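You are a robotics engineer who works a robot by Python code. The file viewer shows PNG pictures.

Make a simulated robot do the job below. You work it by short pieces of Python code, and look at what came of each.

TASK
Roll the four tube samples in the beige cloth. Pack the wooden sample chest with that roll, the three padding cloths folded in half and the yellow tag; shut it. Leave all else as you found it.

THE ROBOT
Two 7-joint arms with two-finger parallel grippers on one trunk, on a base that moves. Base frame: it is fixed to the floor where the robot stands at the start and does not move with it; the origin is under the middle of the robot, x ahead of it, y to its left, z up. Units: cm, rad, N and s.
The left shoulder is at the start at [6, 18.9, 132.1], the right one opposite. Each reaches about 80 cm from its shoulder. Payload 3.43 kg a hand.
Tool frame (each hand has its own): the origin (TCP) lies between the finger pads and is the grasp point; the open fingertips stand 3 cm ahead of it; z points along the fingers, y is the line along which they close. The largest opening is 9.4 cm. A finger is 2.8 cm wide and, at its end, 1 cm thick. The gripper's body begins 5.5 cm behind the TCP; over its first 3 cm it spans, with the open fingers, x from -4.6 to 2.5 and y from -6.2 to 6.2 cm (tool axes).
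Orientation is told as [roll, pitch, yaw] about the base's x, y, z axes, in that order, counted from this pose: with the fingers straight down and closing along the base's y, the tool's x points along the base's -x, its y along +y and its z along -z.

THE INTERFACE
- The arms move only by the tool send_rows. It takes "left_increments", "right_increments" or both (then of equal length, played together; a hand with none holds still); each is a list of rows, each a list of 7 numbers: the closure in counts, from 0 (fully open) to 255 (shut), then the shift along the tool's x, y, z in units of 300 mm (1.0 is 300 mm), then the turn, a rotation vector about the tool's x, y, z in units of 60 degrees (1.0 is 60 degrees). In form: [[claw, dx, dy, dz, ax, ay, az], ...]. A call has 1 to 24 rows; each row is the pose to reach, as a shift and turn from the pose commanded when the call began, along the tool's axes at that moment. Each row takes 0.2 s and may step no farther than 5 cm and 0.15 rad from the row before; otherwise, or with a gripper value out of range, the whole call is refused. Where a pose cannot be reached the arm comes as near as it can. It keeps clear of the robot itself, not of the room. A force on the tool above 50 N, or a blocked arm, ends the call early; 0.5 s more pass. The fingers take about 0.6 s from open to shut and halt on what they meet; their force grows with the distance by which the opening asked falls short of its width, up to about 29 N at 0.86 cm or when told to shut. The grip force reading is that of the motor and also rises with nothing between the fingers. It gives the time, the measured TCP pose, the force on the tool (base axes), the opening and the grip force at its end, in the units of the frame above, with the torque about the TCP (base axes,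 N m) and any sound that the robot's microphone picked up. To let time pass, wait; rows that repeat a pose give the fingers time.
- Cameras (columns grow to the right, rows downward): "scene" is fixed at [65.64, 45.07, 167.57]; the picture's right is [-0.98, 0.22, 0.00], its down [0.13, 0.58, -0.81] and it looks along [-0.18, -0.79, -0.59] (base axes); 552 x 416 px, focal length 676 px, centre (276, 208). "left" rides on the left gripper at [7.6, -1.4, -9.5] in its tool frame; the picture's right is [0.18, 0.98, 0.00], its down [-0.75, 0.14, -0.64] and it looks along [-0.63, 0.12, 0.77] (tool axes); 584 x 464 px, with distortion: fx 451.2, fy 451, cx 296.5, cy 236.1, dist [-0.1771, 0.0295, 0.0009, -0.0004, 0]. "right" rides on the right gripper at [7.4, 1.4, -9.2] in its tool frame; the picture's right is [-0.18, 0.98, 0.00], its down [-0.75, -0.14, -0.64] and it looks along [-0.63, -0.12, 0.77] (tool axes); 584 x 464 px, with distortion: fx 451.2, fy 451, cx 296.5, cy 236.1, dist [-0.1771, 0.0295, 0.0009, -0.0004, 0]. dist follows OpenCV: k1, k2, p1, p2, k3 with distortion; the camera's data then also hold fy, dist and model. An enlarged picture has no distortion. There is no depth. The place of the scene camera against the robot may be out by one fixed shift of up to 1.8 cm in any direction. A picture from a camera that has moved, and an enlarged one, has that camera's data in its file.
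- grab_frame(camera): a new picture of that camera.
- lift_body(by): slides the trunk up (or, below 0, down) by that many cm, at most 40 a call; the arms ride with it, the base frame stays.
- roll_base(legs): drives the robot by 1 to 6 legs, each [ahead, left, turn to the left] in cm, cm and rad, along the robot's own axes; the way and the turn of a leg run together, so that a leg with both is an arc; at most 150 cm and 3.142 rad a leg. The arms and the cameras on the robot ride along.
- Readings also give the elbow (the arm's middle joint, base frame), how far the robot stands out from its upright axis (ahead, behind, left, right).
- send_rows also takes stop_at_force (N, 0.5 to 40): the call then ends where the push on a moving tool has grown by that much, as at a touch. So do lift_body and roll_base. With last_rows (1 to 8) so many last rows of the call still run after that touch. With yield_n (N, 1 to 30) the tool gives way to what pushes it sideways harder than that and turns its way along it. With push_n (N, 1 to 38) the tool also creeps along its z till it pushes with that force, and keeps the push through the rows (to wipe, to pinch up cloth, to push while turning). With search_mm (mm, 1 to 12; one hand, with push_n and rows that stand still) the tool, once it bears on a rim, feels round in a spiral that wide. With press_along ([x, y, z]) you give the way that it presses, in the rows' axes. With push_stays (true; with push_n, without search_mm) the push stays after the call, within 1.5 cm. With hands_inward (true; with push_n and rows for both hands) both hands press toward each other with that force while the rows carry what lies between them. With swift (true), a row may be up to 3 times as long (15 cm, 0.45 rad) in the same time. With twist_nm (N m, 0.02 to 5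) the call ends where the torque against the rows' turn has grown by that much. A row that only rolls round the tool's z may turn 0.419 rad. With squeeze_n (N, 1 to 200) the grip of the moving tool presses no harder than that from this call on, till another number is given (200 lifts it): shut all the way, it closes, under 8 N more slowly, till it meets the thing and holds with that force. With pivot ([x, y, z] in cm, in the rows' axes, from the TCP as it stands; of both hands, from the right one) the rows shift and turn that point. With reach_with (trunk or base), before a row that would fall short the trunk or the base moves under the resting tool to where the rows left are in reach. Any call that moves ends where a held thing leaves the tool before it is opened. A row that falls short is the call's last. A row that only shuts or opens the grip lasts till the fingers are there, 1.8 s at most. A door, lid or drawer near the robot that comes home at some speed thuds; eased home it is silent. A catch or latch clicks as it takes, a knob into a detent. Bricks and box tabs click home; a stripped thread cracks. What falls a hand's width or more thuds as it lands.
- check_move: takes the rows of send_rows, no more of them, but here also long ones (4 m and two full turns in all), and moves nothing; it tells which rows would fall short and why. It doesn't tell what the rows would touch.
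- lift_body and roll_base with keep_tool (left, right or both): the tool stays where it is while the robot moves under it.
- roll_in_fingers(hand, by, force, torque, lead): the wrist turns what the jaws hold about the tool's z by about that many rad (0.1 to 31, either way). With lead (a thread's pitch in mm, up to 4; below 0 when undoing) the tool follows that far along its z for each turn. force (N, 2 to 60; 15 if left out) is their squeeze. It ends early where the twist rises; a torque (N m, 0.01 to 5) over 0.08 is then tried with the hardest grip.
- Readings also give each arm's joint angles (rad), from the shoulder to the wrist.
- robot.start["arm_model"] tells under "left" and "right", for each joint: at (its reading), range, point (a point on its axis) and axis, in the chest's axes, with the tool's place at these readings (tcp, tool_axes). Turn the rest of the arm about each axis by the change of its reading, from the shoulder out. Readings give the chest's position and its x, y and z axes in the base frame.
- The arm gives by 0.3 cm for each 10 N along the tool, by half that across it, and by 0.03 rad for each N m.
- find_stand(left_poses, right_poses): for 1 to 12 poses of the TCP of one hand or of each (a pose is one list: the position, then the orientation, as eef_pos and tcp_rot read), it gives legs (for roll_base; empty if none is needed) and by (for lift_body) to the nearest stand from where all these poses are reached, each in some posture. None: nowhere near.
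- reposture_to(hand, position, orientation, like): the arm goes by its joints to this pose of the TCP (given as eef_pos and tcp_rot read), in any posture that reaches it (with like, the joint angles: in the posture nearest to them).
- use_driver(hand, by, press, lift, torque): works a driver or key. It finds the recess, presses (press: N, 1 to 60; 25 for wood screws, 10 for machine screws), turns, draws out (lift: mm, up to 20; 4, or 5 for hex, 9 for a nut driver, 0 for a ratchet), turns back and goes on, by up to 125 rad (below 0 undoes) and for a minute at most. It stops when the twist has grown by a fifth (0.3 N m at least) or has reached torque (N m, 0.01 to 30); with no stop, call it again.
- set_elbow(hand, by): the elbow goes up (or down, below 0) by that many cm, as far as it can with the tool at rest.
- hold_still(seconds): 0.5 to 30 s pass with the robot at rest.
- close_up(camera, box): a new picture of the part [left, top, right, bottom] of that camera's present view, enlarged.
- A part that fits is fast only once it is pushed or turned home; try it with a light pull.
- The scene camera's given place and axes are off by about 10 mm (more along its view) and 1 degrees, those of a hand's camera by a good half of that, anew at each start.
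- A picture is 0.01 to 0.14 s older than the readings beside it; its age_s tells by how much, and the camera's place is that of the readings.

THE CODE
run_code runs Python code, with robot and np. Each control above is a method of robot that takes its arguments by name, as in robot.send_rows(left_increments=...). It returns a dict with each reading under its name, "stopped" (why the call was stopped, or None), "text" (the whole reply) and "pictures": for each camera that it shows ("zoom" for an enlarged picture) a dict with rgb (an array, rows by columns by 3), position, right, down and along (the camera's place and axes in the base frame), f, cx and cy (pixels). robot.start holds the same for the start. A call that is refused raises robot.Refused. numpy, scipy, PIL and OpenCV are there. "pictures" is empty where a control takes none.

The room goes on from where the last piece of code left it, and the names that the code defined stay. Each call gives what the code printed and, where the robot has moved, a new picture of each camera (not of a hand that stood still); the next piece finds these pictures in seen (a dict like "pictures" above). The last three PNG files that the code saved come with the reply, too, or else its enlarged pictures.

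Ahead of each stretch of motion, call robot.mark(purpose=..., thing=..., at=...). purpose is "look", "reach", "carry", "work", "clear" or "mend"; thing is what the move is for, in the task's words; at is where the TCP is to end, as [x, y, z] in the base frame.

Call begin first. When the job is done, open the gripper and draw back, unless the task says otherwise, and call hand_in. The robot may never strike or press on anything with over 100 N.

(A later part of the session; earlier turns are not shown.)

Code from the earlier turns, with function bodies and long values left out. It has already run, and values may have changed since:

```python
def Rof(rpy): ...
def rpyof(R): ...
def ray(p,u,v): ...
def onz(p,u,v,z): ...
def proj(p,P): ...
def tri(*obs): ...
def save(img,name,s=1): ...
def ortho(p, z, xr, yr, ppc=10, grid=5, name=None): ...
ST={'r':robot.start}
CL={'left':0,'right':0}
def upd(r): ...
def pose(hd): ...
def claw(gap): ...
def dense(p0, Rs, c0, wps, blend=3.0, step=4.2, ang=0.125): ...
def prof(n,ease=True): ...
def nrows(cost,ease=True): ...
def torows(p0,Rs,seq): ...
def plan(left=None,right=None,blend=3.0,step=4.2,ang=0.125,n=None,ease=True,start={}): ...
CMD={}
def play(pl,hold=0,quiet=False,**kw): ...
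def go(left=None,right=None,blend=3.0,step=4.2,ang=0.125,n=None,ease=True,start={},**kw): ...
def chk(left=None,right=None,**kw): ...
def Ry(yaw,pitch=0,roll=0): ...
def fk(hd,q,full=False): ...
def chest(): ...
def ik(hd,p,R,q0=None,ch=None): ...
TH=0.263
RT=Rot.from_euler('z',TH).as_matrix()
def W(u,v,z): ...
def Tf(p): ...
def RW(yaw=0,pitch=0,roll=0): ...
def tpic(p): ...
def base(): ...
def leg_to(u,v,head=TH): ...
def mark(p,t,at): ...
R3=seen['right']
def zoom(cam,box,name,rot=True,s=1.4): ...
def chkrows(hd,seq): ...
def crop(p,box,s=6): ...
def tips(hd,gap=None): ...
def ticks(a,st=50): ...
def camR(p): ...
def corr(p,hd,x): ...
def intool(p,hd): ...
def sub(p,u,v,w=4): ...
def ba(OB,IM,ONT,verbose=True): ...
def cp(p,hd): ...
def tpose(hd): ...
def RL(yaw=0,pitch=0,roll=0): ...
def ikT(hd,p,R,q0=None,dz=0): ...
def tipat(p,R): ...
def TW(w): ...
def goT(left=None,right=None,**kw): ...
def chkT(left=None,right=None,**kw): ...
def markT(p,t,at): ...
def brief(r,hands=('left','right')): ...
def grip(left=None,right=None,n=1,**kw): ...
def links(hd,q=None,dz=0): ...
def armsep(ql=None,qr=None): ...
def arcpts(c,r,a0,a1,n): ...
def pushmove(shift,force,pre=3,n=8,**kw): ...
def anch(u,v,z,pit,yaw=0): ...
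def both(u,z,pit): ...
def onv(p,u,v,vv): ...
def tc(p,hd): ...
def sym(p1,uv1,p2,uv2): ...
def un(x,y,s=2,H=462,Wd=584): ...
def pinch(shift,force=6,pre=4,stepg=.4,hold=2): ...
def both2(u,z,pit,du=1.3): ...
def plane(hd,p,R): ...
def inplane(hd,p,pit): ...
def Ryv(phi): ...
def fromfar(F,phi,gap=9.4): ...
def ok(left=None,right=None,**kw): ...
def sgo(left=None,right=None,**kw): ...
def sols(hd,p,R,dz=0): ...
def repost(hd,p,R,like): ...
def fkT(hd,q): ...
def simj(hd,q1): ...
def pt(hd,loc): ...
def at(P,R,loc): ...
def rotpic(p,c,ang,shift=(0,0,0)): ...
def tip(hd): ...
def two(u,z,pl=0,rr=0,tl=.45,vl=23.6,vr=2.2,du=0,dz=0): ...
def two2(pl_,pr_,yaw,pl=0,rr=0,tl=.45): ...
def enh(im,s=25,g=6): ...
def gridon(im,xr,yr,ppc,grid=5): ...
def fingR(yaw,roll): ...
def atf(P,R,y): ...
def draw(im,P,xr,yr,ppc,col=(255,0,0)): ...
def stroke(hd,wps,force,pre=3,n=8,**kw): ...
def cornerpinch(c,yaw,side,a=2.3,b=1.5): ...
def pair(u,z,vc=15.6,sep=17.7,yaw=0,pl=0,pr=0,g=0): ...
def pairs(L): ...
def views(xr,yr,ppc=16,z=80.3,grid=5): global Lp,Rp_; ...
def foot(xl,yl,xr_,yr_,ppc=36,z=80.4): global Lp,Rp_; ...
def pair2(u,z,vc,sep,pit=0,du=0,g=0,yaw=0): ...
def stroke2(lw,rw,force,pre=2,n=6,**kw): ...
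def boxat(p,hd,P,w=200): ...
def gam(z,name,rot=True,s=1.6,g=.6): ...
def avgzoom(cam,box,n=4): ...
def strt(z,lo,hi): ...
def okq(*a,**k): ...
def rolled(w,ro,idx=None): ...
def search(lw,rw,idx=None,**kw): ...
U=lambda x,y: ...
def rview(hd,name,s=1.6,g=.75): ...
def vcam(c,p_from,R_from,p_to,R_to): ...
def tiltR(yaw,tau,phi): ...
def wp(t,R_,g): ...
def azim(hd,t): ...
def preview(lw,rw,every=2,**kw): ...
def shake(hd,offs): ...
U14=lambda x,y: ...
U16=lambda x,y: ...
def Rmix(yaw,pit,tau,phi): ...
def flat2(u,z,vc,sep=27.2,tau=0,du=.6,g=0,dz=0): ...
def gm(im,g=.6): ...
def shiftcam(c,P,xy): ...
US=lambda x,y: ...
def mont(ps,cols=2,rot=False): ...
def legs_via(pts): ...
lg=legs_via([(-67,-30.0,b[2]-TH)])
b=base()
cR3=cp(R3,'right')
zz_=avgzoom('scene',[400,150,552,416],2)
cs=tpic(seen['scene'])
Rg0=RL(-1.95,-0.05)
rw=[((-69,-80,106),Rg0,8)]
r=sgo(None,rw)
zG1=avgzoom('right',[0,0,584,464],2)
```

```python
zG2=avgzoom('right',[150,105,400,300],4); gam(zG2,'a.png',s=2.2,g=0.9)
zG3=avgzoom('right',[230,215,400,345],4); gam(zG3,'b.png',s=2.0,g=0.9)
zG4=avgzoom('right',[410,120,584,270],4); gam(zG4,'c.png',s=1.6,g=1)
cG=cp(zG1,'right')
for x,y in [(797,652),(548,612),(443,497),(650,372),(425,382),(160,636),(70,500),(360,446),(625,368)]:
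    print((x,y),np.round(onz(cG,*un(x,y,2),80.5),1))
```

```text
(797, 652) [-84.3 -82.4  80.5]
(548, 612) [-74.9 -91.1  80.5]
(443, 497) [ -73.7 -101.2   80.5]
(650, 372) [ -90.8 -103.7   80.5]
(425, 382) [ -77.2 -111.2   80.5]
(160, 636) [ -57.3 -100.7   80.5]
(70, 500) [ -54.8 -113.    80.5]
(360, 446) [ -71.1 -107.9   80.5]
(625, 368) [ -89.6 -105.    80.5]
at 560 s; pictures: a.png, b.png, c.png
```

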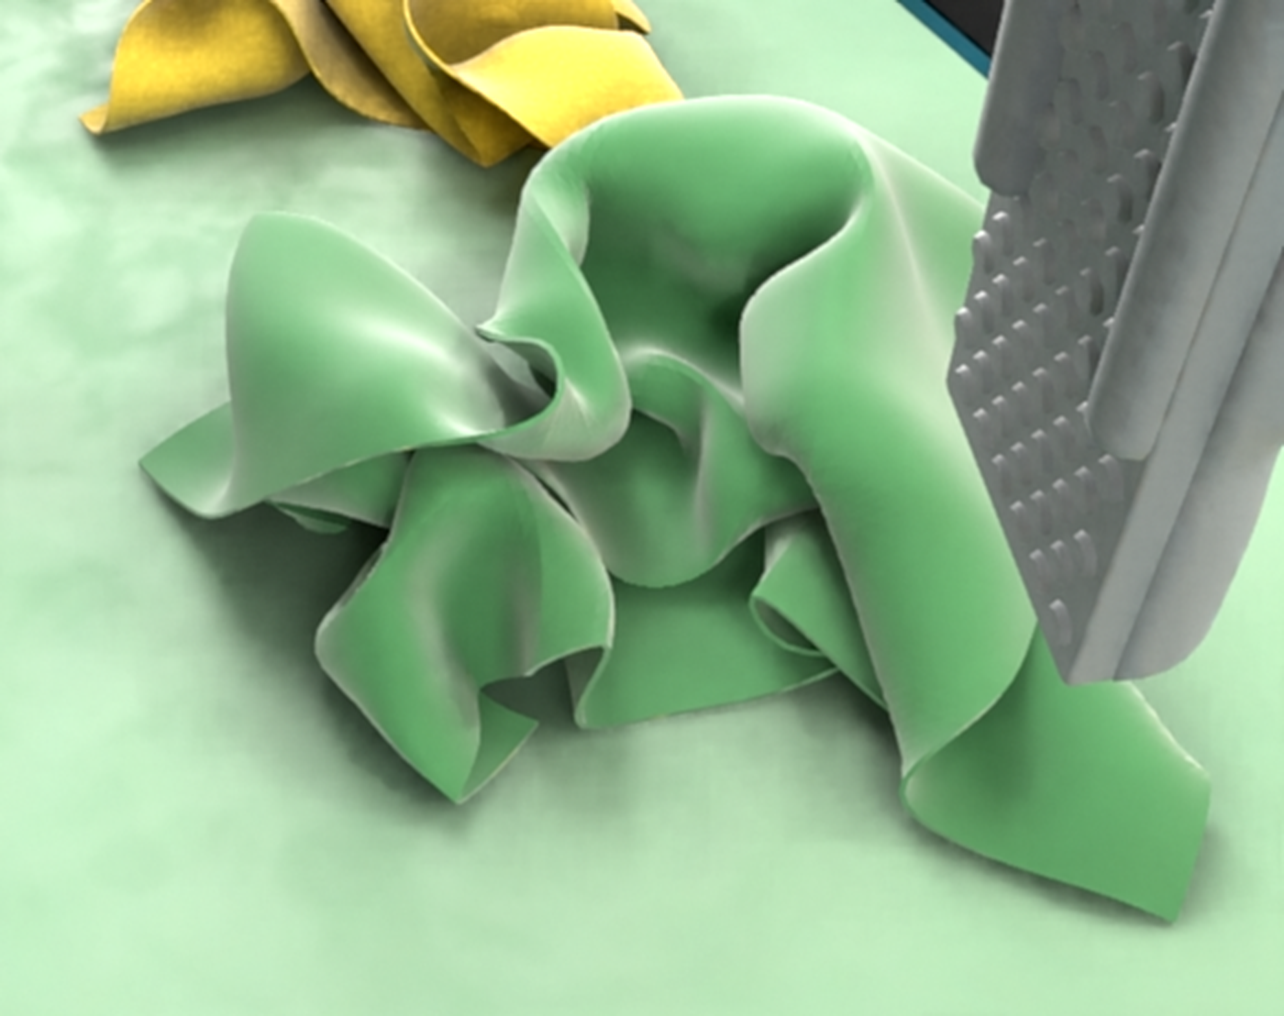

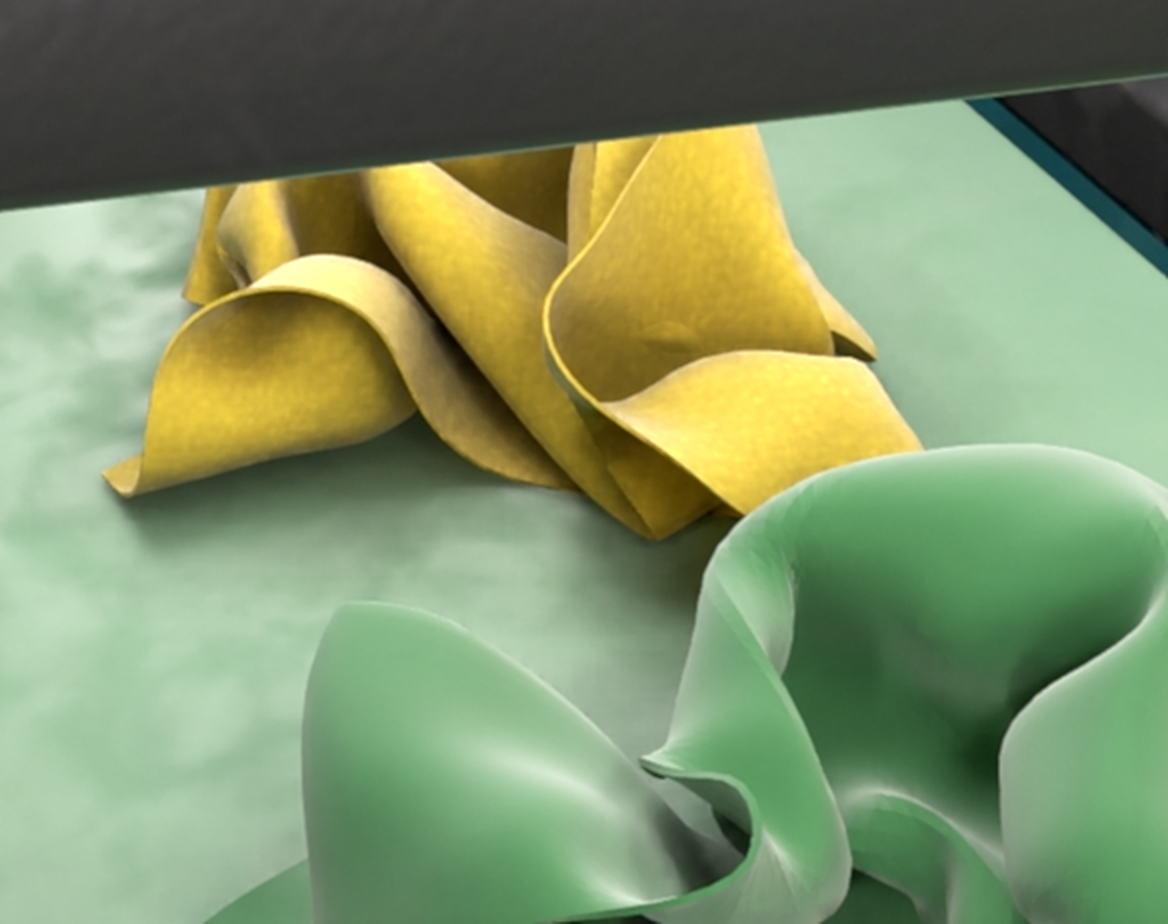

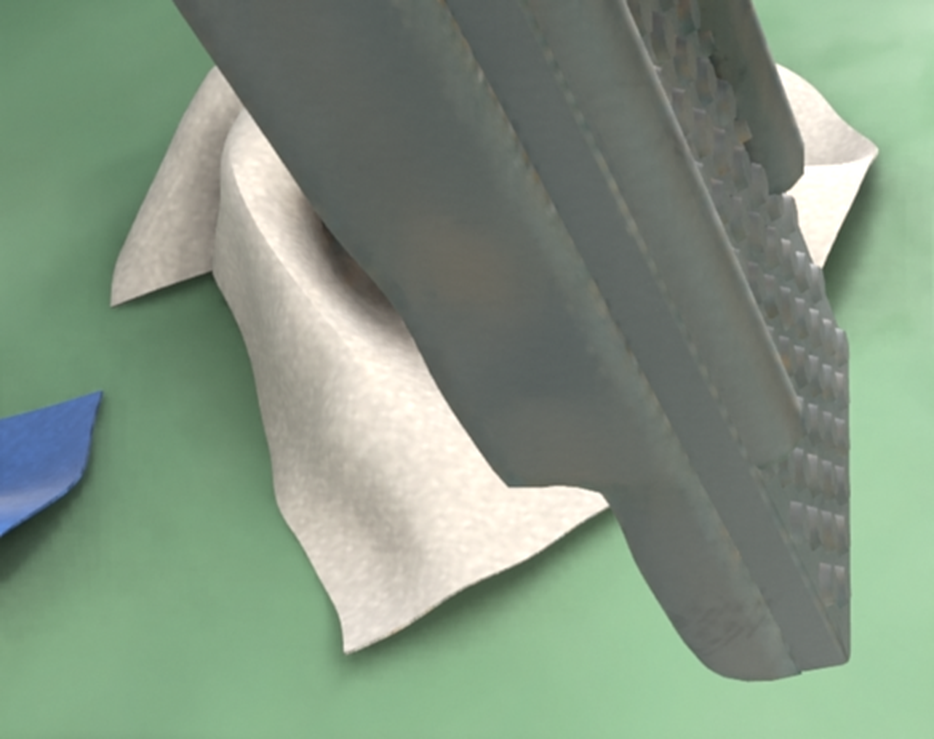

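```python
zS5=avgzoom('scene',[472,35,552,100],4); gam(zS5,'a.png',rot=False,s=2,g=0.8)
cG2=cp(zG2,'right'); print(zG2['rgb'].shape, zS5['rgb'].shape)
H2,W2_=zG2['rgb'].shape[:2]
def UZ(z,x,y,s):
    H_,W__=z['rgb'].shape[:2]
    return (W__-1-((x+.5)/s-.5), H_-1-((y+.5)/s-.5))
for nm,(x,y) in dict(B=(140,465),B2=(210,515),A=(1175,918),C=(538,720),top=(265,213)).items():
    print(nm,[np.round(onz(cG2,*UZ(zG2,x,y,2.2),zz),1) for zz in (80,83,86)])
```

```text
(462, 584, 3) (416, 552, 3)
B [array([ -73.7, -101.8,   80. ]), array([-72.9, -99.3,  83. ]), array([-72.1, -96.9,  86. ])]
B2 [array([-74.3, -99.9,  80. ]), array([-73.5, -97.5,  83. ]), array([-72.7, -95.2,  86. ])]
A [array([-84.5, -82.6,  80. ]), array([-82.8, -81.7,  83. ]), array([-81.2, -80.8,  86. ])]
C [array([-77.3, -92.1,  80. ]), array([-76.2, -90.4,  83. ]), array([-75.1, -88.7,  86. ])]
top [array([ -79.4, -107.1,   80. ]), array([ -78.2, -104.2,   83. ]), array([ -76.9, -101.3,   86. ])]
at 560 s; pictures: a.png
```

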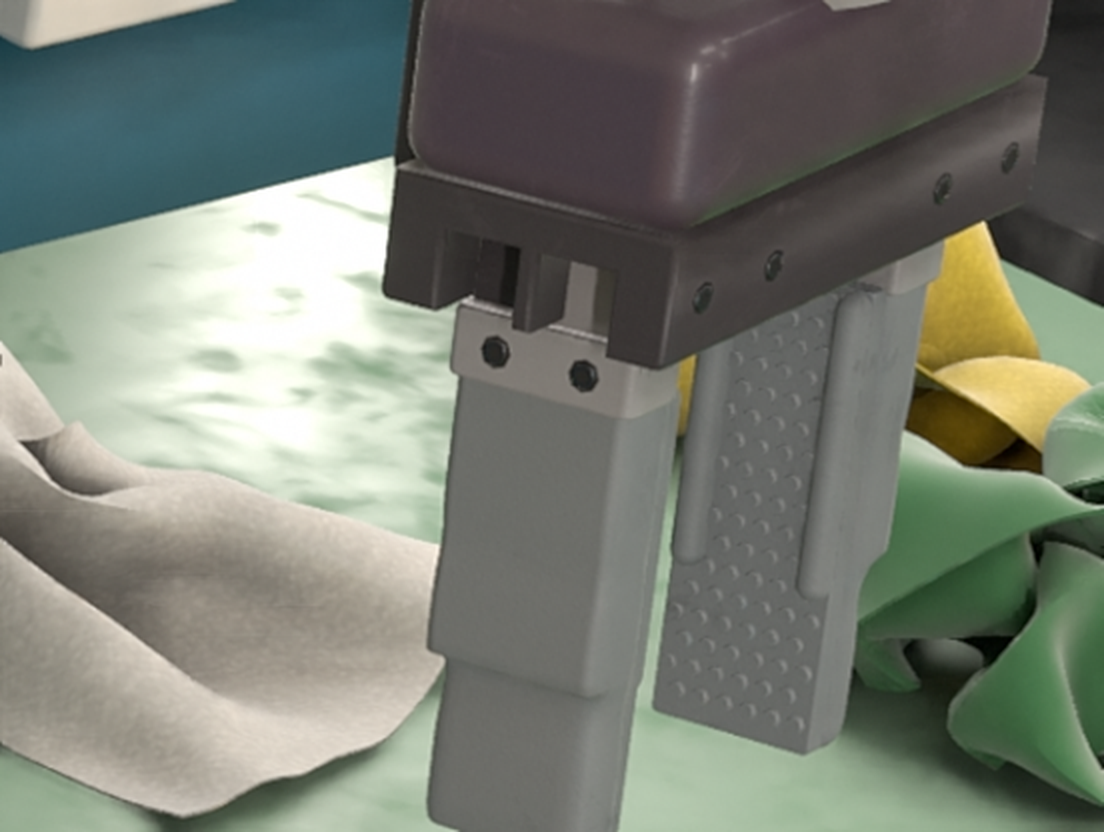

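```python
for yaw in (-1.95,-2.6,-3.2,-3.5,-0.35):
    for pit in (0,):
        q,e=ikT('right',np.array([-73,-99,84.]),RL(yaw,pit))
        print(yaw,pit,np.round(q,2),round(e,2))
print(azim('right',np.array([-73,-99,84.])))
for yaw in (-2.6,-3.2):
    q,e=ikT('right',np.array([-73,-99,84.]),tiltR(yaw,0.2,-1.9)); print(yaw,np.round(q,2),round(e,2))
print([j['range'] for j in robot.start['arm_model']['right']['joints']] if 'joints' in robot.start['arm_model']['right'] else robot.start['arm_model']['right'].keys())
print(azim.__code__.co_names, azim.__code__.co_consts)
```

```text
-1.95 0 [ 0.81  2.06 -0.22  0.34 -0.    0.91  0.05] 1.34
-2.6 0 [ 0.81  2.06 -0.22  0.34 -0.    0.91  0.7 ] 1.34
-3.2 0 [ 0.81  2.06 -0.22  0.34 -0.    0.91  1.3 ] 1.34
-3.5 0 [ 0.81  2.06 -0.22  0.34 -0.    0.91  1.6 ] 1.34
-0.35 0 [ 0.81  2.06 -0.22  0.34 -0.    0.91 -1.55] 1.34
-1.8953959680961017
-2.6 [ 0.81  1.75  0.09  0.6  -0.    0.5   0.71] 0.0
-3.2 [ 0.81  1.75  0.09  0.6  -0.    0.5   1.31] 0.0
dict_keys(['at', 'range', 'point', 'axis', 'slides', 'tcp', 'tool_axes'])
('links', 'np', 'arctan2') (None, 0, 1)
at 560 s; pictures: none, as the robot has not moved
```

```python
markT('reach','third padding cloth',(-67,-97,94))
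r=robot.lift_body(by=-8); upd(r); brief(r)
rw=[((-67,-97,94),RL(-3.0,0),7)]
r=sgo(None,rw)
zG5=avgzoom('right',[120,60,460,330],3); gam(zG5,'a.png',s=2.2,g=0.9)
```

```text
t 561.6 stopped: None
  left T [-23.27 -61.24 102.13] [-0.004  0.082 -1.382] F [0.2 0.  0.5] gap 4.9 g 0.0 q [-0.51  0.66  0.    2.2   0.06  0.35  0.15]
  right T [-68.96 -80.    98.02] [ 0.    -0.05  -1.953] F [-0.3 -0.  -0.2] gap 7.92 g 0.0 q [ 0.88  0.4   0.73  1.69 -0.    0.27 -0.01]
   ['stops so far: 2']
t 564.1 stopped: None
  right T [-66.85 -97.01  94.02] [-0.002  0.    -2.996] F [0.1 0.2 0.1] gap 7.0 g 0.0 q [0.71 1.02 0.39 1.   0.   0.74 1.2 ]
   ['stops so far: 2']
at 564 s; pictures: scene, right, left, a.png
```

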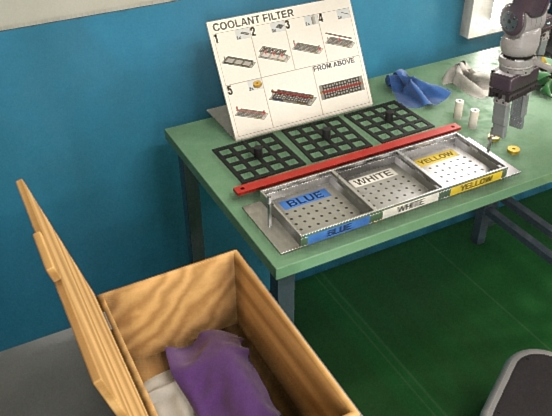

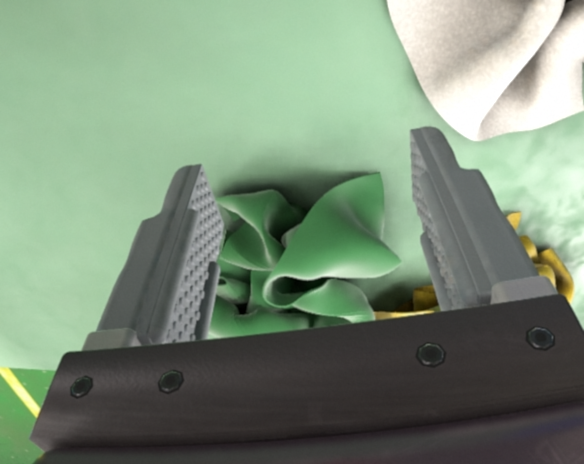

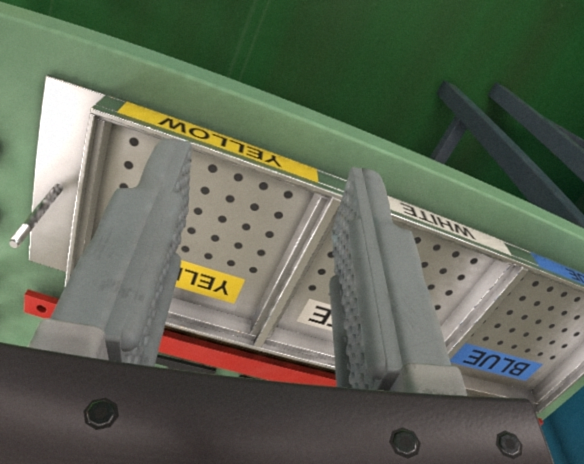

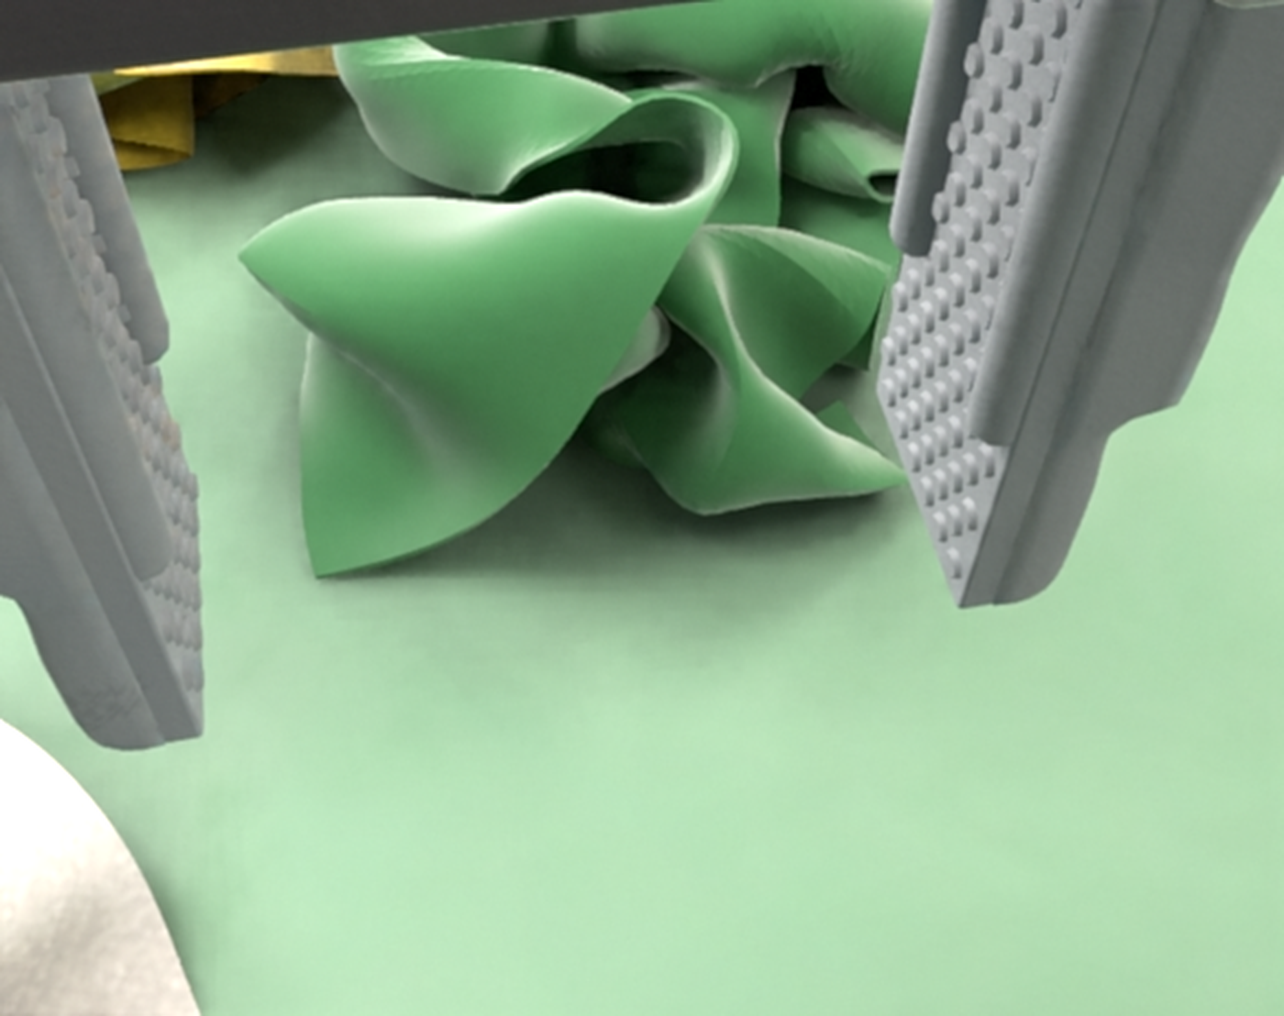

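```python
cG5=cp(zG5,'right')
def T2(a,b): return tri((cG2,*UZ(zG2,*a,2.2)),(cG5,*UZ(zG5,*b,2.2)))
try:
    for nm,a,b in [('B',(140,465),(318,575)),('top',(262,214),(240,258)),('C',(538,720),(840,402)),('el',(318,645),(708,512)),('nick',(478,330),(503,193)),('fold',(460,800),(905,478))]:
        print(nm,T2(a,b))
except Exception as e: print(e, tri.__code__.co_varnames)
# edge from B by epipolar matching
def edge3(ptsA,ptsB):
    B_=np.array(ptsB,float); t=np.linspace(0,len(B_)-1,200); Bi=np.stack([np.interp(t,np.arange(len(B_)),B_[:,k]) for k in (0,1)],1)
    for a in ptsA:
        best=min(((T2(a,b)) for b in Bi),key=lambda o:max(o[1]))
        print(a,np.round(best[0],1),best[1])
edge3([(170,495),(210,516),(270,498),(340,468),(420,447),(480,440)],[(318,575),(400,558),(480,525),(550,465),(600,392),(660,295),(700,228),(735,150)])
edge3([(185,428),(228,405)],[(318,575),(305,490),(302,410),(310,335)])
```

```text
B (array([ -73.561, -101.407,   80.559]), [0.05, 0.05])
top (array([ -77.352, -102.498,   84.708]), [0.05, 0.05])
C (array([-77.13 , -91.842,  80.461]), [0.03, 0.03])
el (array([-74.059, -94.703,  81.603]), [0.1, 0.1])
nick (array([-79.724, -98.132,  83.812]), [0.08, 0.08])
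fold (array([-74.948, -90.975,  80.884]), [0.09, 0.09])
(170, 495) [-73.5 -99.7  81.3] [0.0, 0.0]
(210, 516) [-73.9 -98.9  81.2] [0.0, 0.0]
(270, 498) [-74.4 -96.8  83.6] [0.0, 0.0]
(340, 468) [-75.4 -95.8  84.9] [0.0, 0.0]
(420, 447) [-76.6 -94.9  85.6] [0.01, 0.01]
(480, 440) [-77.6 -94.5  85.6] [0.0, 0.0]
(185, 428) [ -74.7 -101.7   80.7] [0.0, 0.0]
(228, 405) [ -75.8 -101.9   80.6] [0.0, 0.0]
at 564 s; pictures: none, as the robot has not moved
```

```python
Rgp=RL(-3.45,0)
tg=np.array([-74.5,-100.5,81.0])
rw=[wp(tg+[0.6,0,6],Rgp,4.8),wp(tg,Rgp,4.6)]
markT('reach','third padding cloth',tipat(tg,Rgp))
r=sgo(None,rw,step=2.5)
zG6=avgzoom('right',[140,40,460,290],3); gam(zG6,'a.png',s=2,g=0.8)
```

```text
CHECK: right hand would fall short: row 7, 8 (row 7: joint 6 at its end (1 is at the shoulder); short by 1.5 cm and 0.0 rad; the last pose is in reach with the trunk moved by -5.0 cm; with reach_with the robot looks for a place from which the rows are in reach)
Traceback (most recent call last):
  File "code263", line 5, in <module>
    r=sgo(None,rw,step=2.5)
  File "code111", line 11, in sgo
    if not ok(left,right,**kw): raise RuntimeError('not in reach')
                                ^^^^^^^^^^^^^^^^^^^^^^^^^^^^^^^^^^
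RuntimeError: not in reach
at 564 s; pictures: scene
```

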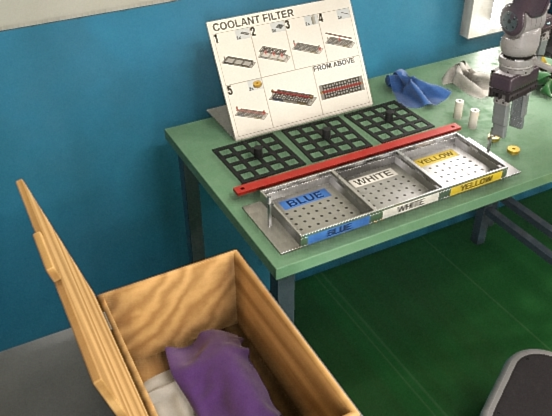

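```python
rw=[wp(tg+[0,0,6.2],Rgp,4.6)]
print(ikT('right',rw[0][0],Rgp), robot.start['arm_model']['right']['range'])
r=sgo(None,rw,step=2.5)
r=robot.lift_body(by=-6); upd(r); brief(r)
print(tip('right'))
zG6=avgzoom('right',[140,40,460,290],3); gam(zG6,'a.png',s=2,g=0.8)
```

```text
(array([ 0.831,  1.602, -0.213,  0.81 ,  0.   ,  0.94 ,  1.537]), 0.025388188935103875) [[-2.25147, 2.25147], [-0.31416, 2.70526], [-0.45379, 1.65806], [0.03491, 2.56563], [-2.86234, 2.86234], [-2.00713, 0.95993], [-3.00197, 3.00197]]
t 565.9 stopped: None
  right T [ -74.58 -100.58   90.16] [-0.002 -0.002  2.83 ] F [-0.1  0.   0.2] gap 4.49 g 0.0 q [ 0.83  1.52 -0.03  0.69 -0.    0.96  1.54]
   ['stops so far: 2']
t 567.2 stopped: None
  left T [-23.3  -61.16  96.08] [-0.004  0.082 -1.382] F [-0.1  0.4  0.2] gap 4.9 g 0.1 q [-0.51  0.67 -0.    2.21  0.06  0.34  0.15]
  right T [ -74.52 -100.55   84.18] [ 0.    -0.002  2.83 ] F [-0.3 -0.   0.5] gap 4.49 g 0.0 q [ 0.83  1.51  0.    0.68 -0.    0.96  1.54]
   ['stops so far: 2']
[ -74.53  -100.551   81.18 ]
at 567 s; pictures: scene, right, left, a.png
```

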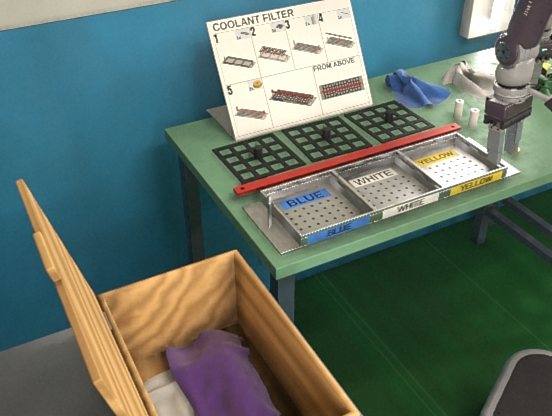

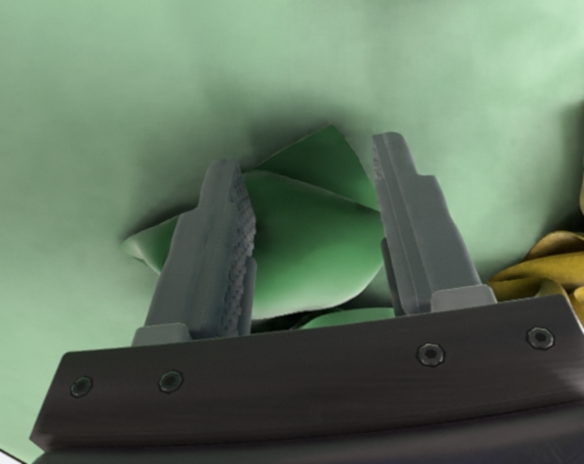

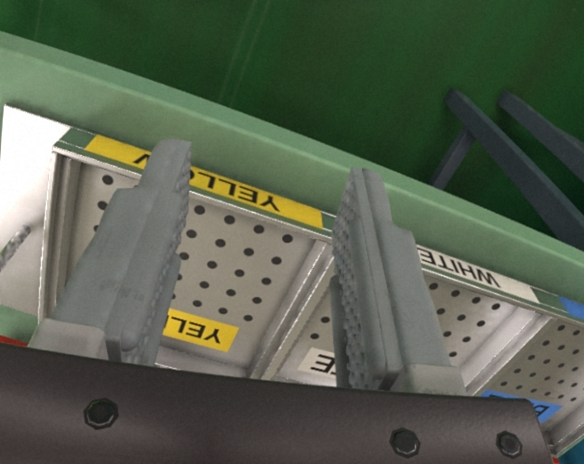

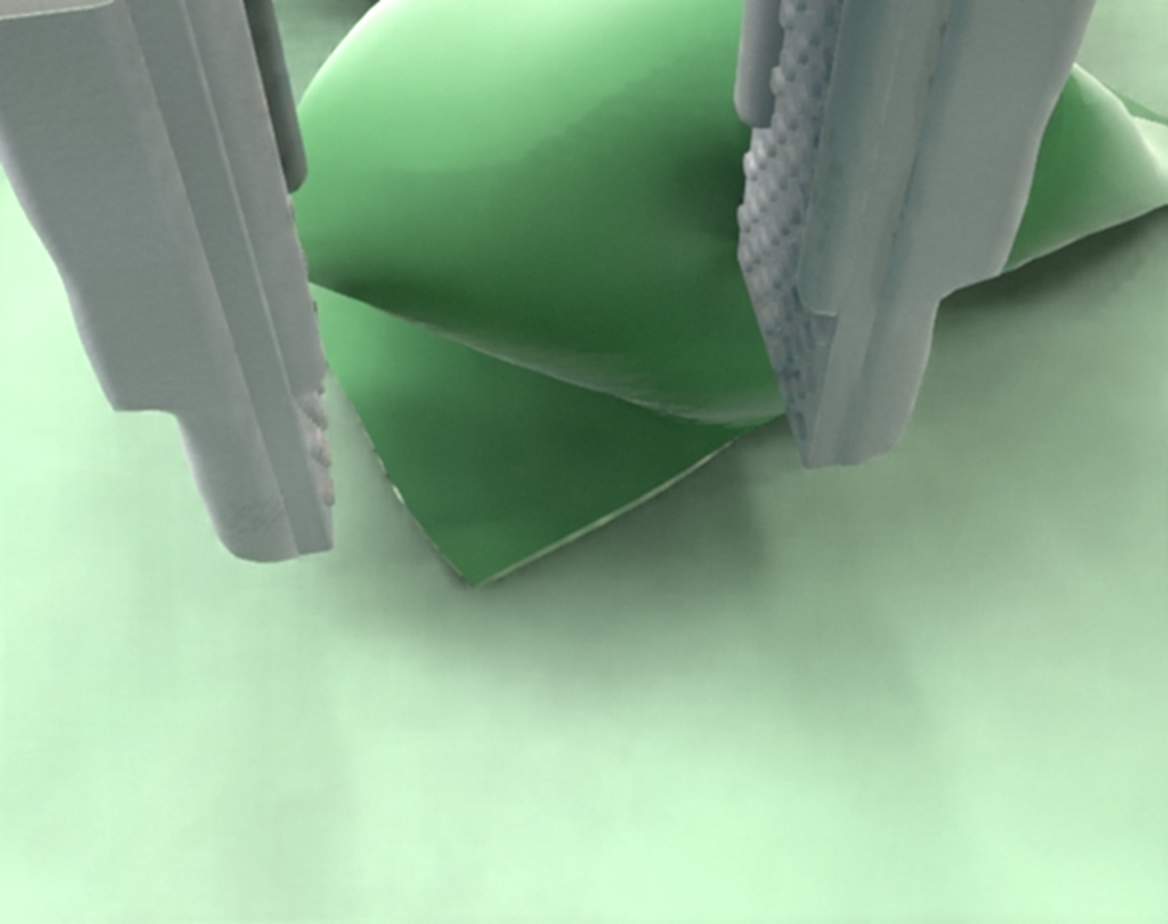

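```python
print(CL(4.5),CL(0),CL(9.4), tpose('right')[0])
def pinch2(hd,shiftT,force=6,pre=4,stepg=0.4,hold=2):
    p,R=tpose(hd); g0=ST['r'][hd+'_finger_gap']; d=R.T@np.array(shiftT,float)/30
    rows=[[int(CL(g0)),*map(float,d*(k+1)/pre),0,0,0] for k in range(pre)]
    n=int(np.ceil(g0/stepg))
    for k in range(n):
        rows.append([int(CL(g0*(1-(k+1)/n))) if k<n-1 else 255,*map(float,d),0,0,0])
    rows+= [[255,*map(float,d),0,0,0]]*hold
    r=robot.send_rows(**{hd+'_increments':rows},push_n=force); upd(r); brief(r,(hd,)); return r
markT('work','third padding cloth',(-74,-100.7,83))
r=pinch2('right',(0.55,-0.2,-0.6),force=6,pre=4,stepg=0.45)
zG7=avgzoom('right',[140,40,460,290],3); gam(zG7,'a.png',s=2,g=0.8)
```

```text
Traceback (most recent call last):
  File "code265", line 1, in <module>
    print(CL(4.5),CL(0),CL(9.4), tpose('right')[0])
          ~~^^^^^
TypeError: 'dict' object is not callable
at 567 s; pictures: none, as the robot has not moved
```

```python
print(CL,claw(4.5),claw(0),claw(9.4))
def pinch2(hd,shiftT,force=6,pre=4,stepg=0.4,hold=2):
    p,R=tpose(hd); g0=ST['r'][hd+'_finger_gap']; d=R.T@np.array(shiftT,float)/30; c0=CL[hd]
    rows=[[float(c0),*map(float,d*(k+1)/pre),0,0,0] for k in range(pre)]
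    n=int(np.ceil(g0/stepg))
    for k in range(n):
        rows.append([float(c0+(255-c0)*(k+1)/n),*map(float,d),0,0,0])
    rows+= [[255.0,*map(float,d),0,0,0]]*hold
    r=robot.send_rows(**{hd+'_increments':rows},push_n=force); upd(r); CL[hd]=255.0; brief(r,(hd,)); return r
markT('work','third padding cloth',(-74,-100.7,83))
r=pinch2('right',(0.55,-0.2,-0.6),force=6,pre=4,stepg=0.45)
zG7=avgzoom('right',[140,40,460,290],3); gam(zG7,'a.png',s=2,g=0.8)
print(CMD)
```

```text
{'left': np.float64(119.36170212765958), 'right': np.float64(130.21276595744683)} 132.9255319148936 255.0 0.0
t 576.1 stopped: None
  right T [ -74.01 -100.8    83.08] [ 0.005 -0.002  2.83 ] F [-1.  -0.5  5.9] gap 0.78 g 9.5 q [ 0.82  1.56 -0.04  0.65 -0.    0.96  1.55]
   ['stops so far: 2']
{'left': (array([ 50.192, -12.45 , 109.99 ]), array([[-0.996,  0.037, -0.08 ],
       [ 0.037,  0.999,  0.003],
       [ 0.08 ,  0.   , -0.997]])), 'right': (array([ -45.81 , -116.413,   90.2  ]), array([[ 0.999, -0.045,  0.   ],
       [-0.045, -0.999,  0.   ],
       [-0.   , -0.   , -1.   ]]))}
at 576 s; pictures: scene, right, a.png
```

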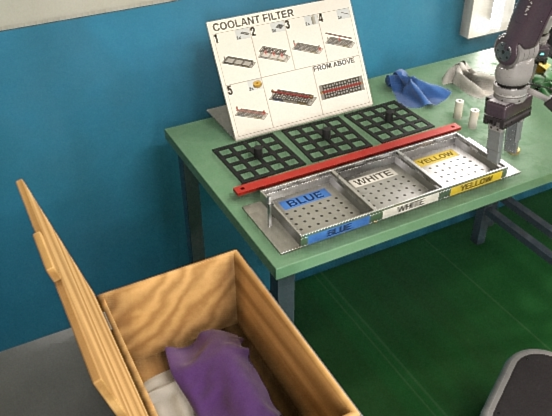

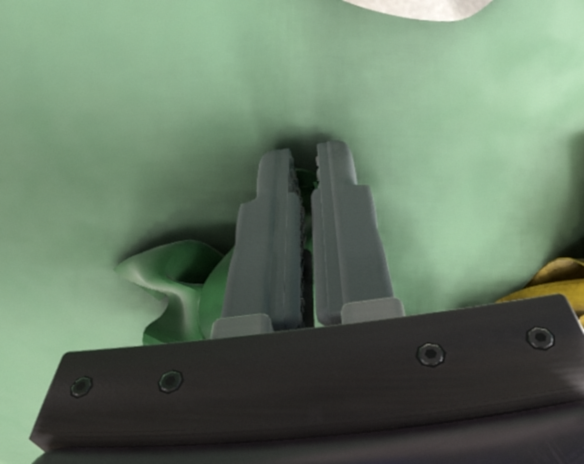

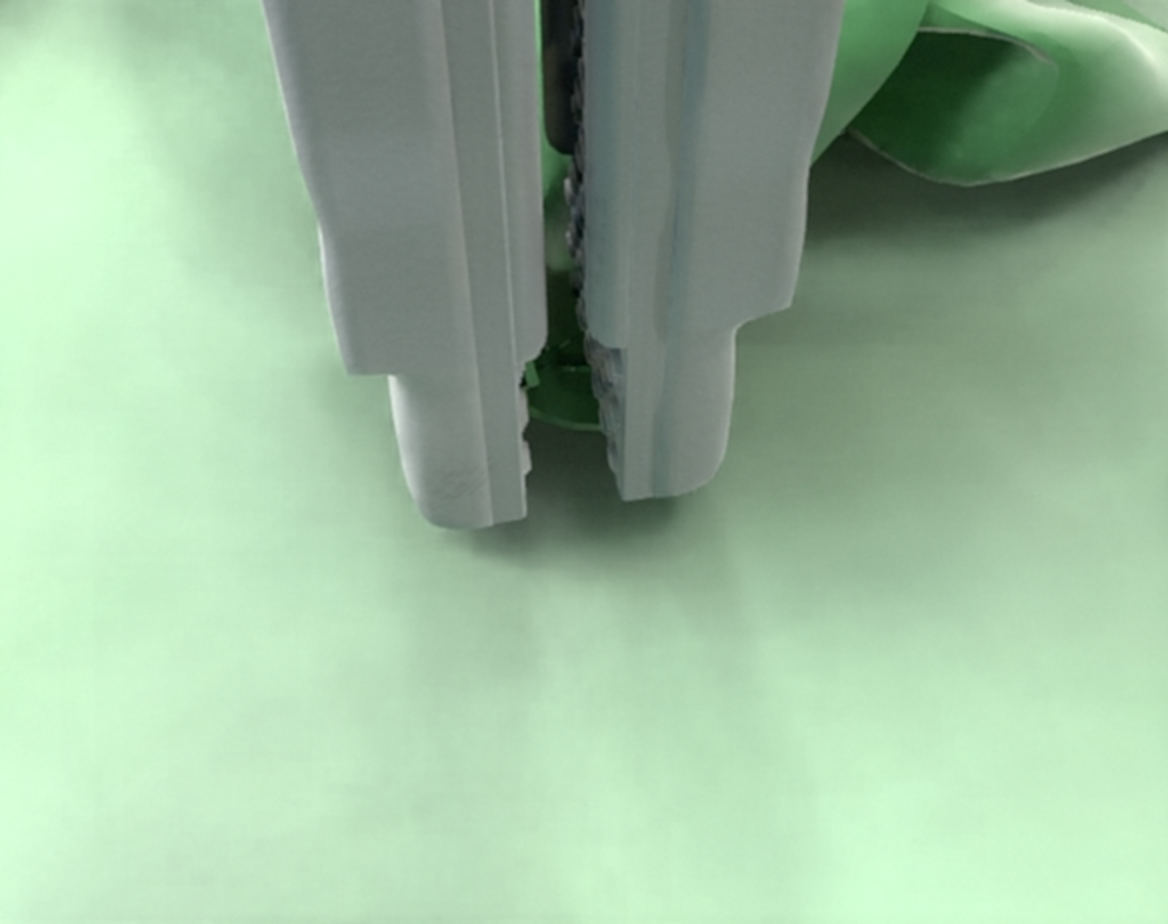

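```python
markT('carry','third padding cloth',(-62,-74,127))
r=robot.lift_body(by=14); upd(r); brief(r)
rw=[((-74,-95,110),RL(-3.0,0),0),((-70,-85,122),RL(-2.2,0),0),((-60,-72,127),RL(-1.4,0),0)]
for w_ in rw: print(ikT('right',np.array(w_[0],float),w_[1]))
print(ok(None,rw))
rview('right','a.png')
```

```text
t 578.4 stopped: None
  left T [-23.27 -61.33 109.96] [-0.004  0.082 -1.382] F [0.2 0.5 0.3] gap 4.9 g 0.0 q [-0.5   0.68 -0.01  2.21  0.06  0.34  0.15]
  right T [ -73.99 -100.82   96.63] [0.   0.   2.83] F [-0.1  0.  -0.2] gap 0.31 g 29.7 q [ 0.82  1.59 -0.07  0.67  0.    0.95  1.55]
   ['stops so far: 2']
(array([ 0.858,  0.989,  0.045,  1.299, -0.   ,  0.806,  1.061]), 4.278686511833574e-05)
(array([ 0.855,  0.481,  0.032,  1.837, -0.   ,  0.79 ,  0.264]), 0.00019782586901378668)
(array([ 0.663, -0.002, -0.003,  2.382, -0.001,  0.762, -0.344]), 0.00010438293249485849)
True
at 579 s; pictures: scene, right, left, a.png
```

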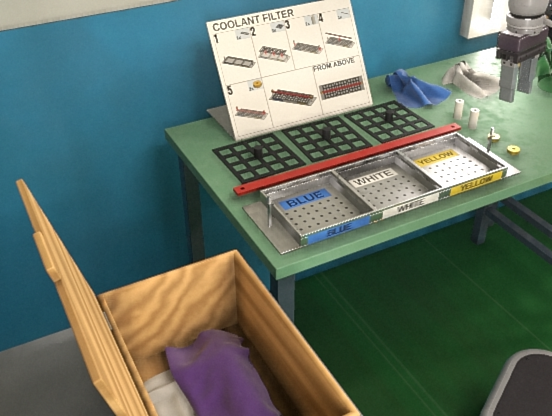

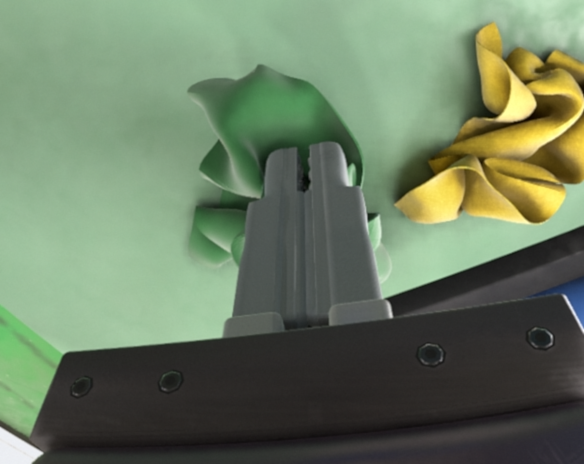

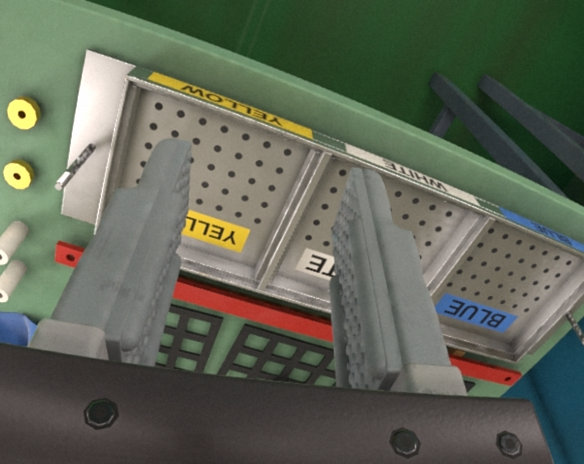

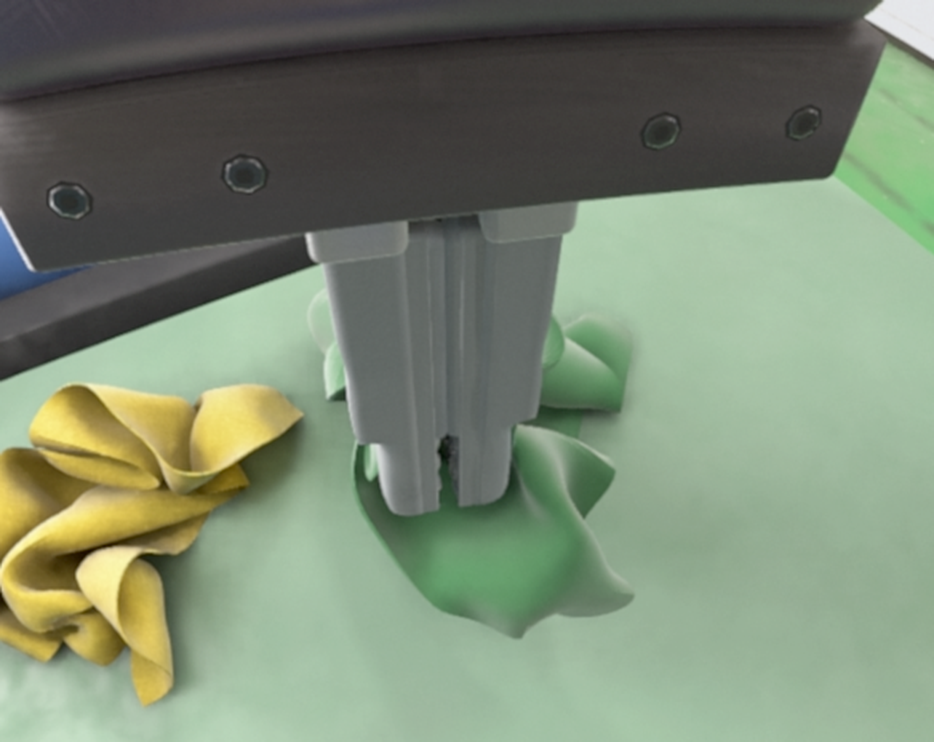

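```python
rw=[((-74,-96,112),RL(-3.0,0),0),((-68,-87,124),RL(-2.2,-0.1),0),((-53,-74,128),RL(-1.3,-0.25),0)]
for w_ in rw: print(ikT('right',np.array(w_[0],float),w_[1]))
r=sgo(None,rw,step=3.5)
def sim_legs(lg,offs):
    b=base().copy(); out=[]
    for l in lg:
        for k in range(10):
            a=b[2]+l[2]/20; c,s=np.cos(a),np.sin(a)
            b=b+np.array([c*l[0]-s*l[1],s*l[0]+c*l[1],l[2]])/10
            c,s=np.cos(b[2]),np.sin(b[2])
            out.append([np.round(Tf(np.array([b[0]+c*o[0]-s*o[1],b[1]+s*o[0]+c*o[1],0]))[:2]) for o in offs])
    return out
b=base(); d=RT@tip('right')-np.array([b[0],b[1],0]); c,s=np.cos(b[2]),np.sin(b[2]); o=(c*d[0]+s*d[1],-s*d[0]+c*d[1]); print(o)
lg=legs_via([(-30,-8,-0.75),(16,27.2,0)]); print(lg)
for x in sim_legs(lg,[(0,0),o])[1::2]: print(x)
```

```text
(array([ 0.851,  0.992,  0.01 ,  1.261, -0.   ,  0.876,  1.068]), 4.026834700813986e-05)
(array([ 0.775,  0.438,  0.013,  1.856, -0.05 ,  0.739,  0.379]), 6.892788188819466e-05)
(array([ 0.424, -0.118,  0.017,  2.469,  0.098,  0.529, -0.284]), 0.00014245026806744413)
t 583.1 stopped: None
  right T [-53.13 -73.75 128.06] [ 0.002 -0.251 -1.301] F [-0.2  0.1  0.2] gap 0.27 g 28.8 q [ 0.44 -0.23  0.2   2.37  0.1   0.56 -0.3 ]
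   ['stops so far: 2']
(np.float64(31.24639328180227), np.float64(-28.880230847391605))
[[-12.960237783605873, 25.006204223045998, 0.33599999999999997], [30.623260559670687, 50.78432112392192, 0.75]]
[array([-39., -29.]), array([-47., -70.])]
[array([-36., -24.]), array([-42., -66.])]
[array([-34., -19.]), array([-36., -61.])]
[array([-32., -13.]), array([-31., -56.])]
[array([-30.,  -8.]), array([-27., -50.])]
[array([-19.,  -4.]), array([ -9., -45.])]
[array([-8.,  2.]), array([  7., -38.])]
[array([1., 9.]), array([ 22., -28.])]
[array([ 9., 18.]), array([ 36., -16.])]
[array([16., 27.]), array([47., -2.])]
at 583 s; pictures: scene, right
```

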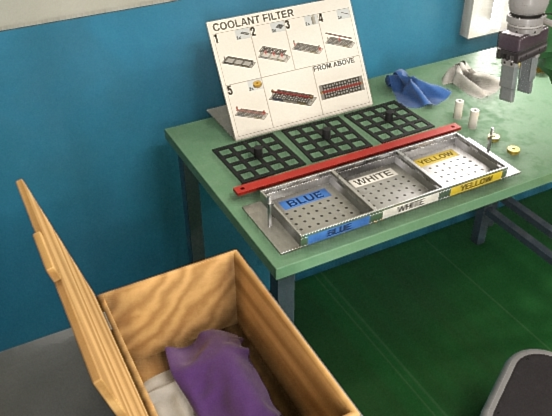

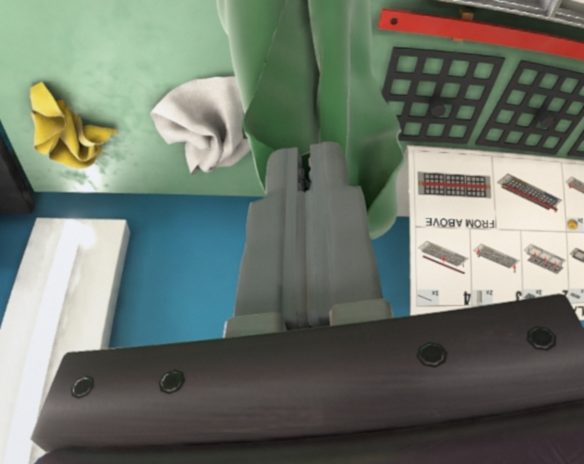

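```python
lg=legs_via([(-24,14,-0.55),(14.5,27.2,0)]); print(lg)
for x in sim_legs(lg,[(0,0),o])[1::2]: print(x)
markT('carry','third padding cloth',(46,-2,128))
r=robot.roll_base(legs=lg); upd(r); brief(r)
b=base(); print(Tf(np.array([b[0],b[1],0])), b[2]-TH)
```

```text
[[-22.572492332268645, 46.02079907854894, 0.5359999999999999], [33.89455061400974, 23.453060210517627, 0.55]]
[array([-36., -25.]), array([-43., -67.])]
[array([-32., -16.]), array([-34., -58.])]
[array([-28.,  -6.]), array([-26., -49.])]
[array([-26.,   4.]), array([-18., -38.])]
[array([-24.,  14.]), array([-12., -27.])]
[array([-16.,  15.]), array([  0., -25.])]
[array([-8., 17.]), array([ 12., -21.])]
[array([ 0., 19.]), array([ 24., -16.])]
[array([ 7., 23.]), array([35., -9.])]
[array([15., 27.]), array([46., -2.])]
t 589.0 stopped: None
  left T [ 47.69  32.15 110.01] [-0.004  0.082 -0.266] F [-0.4  0.3  0.6] gap 4.9 g 0.1 q [-0.51  0.68 -0.01  2.21  0.06  0.35  0.15]
  right T [ 45.86  -0.14 128.06] [-0.002 -0.251 -0.178] F [-0.2 -0.   0. ] gap 0.27 g 29.0 q [ 0.43 -0.23  0.2   2.37  0.1   0.56 -0.3 ]
   ['stops so far: 2']
[14.551 27.544  0.   ] 0.033999999999999975
at 589 s; pictures: scene, right, left
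```

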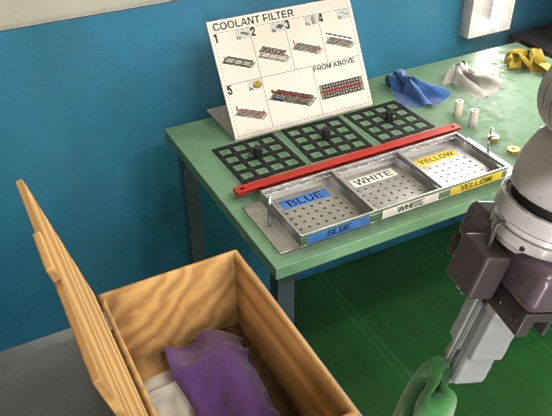

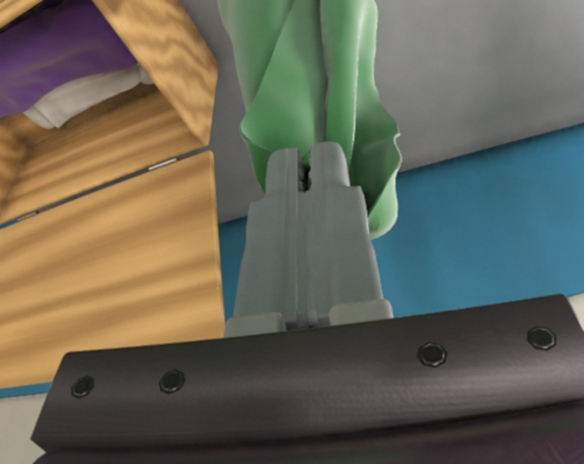

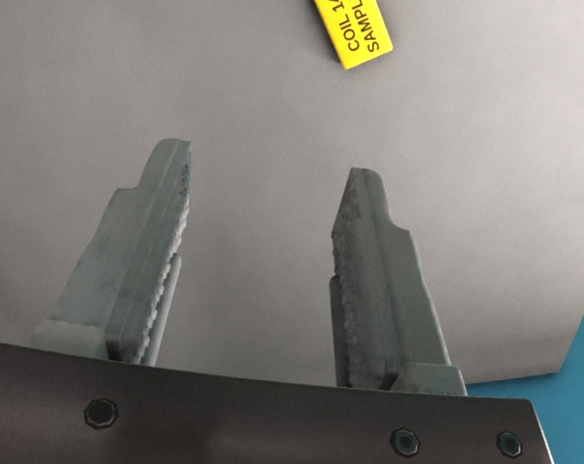

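```python
z_=avgzoom('scene',[380,320,500,416],3); gam(z_,'a.png',rot=False,s=1.6,g=0.7)
cRr=cp(seen['right'],'right'); cLl=cp(seen['left'],'left')
print('chest back-left top corner',onz(cRr,209,147,97),'table far-left corner',onz(cLl,559,373,80),'tag',onz(cLl,346,67,81.5),onz(cLl,392,47,81.5))
ortho(cRr,97,(35,75),(-45,0),16,5,name='b.png')
lw=[((50,39.5,105),RL(-1.25,-0.9),4.9)]; rw=[((57.5,15,123),RL(0,-0.4),0)]
preview(lw,rw)
```

```text
chest back-left top corner [ 66.13  -17.669  97.   ] table far-left corner [98.064 70.56  80.   ] tag [50.334 37.573 81.5  ] [48.871 41.475 81.5  ]
0 d 36.8 sep 32.2 [-0.49  0.66  0.    2.23  0.11  0.28  0.05] [ 0.4  -0.22  0.21  2.37  0.1   0.53 -0.27]
2 d 35.4 sep 32.7 [-0.41  0.31  0.6   2.    0.65  0.15 -0.72] [ 0.28 -0.19  0.23  2.35  0.07  0.47 -0.16]
4 d 33.9 sep 33.2 [-0.29 -0.17  1.34  1.61  0.99  0.26 -1.31] [ 0.16 -0.14  0.25  2.33  0.02  0.4  -0.03]
6 d 32.4 sep 33.2 [-0.13 -0.29  1.57  1.5   1.38  0.39 -2.  ] [ 0.05 -0.09  0.27  2.29 -0.06  0.34  0.12]
8 d 31.1 sep 32.5 [ 0.04 -0.23  1.64  1.42  1.51  0.6  -2.45] [-0.05 -0.03  0.3   2.23 -0.15  0.29  0.27]
10 d 29.8 sep 31.7 [ 0.2  -0.05  1.64  1.3   1.47  0.8  -2.73] [-0.13  0.02  0.34  2.16 -0.27  0.25  0.43]
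12 d 29.2 sep 31.3 [ 0.27  0.07  1.64  1.19  1.4   0.92 -2.83] [-0.17  0.05  0.37  2.1  -0.34  0.24  0.52]
ok True
at 594 s; pictures: scene, a.png, b.png
```

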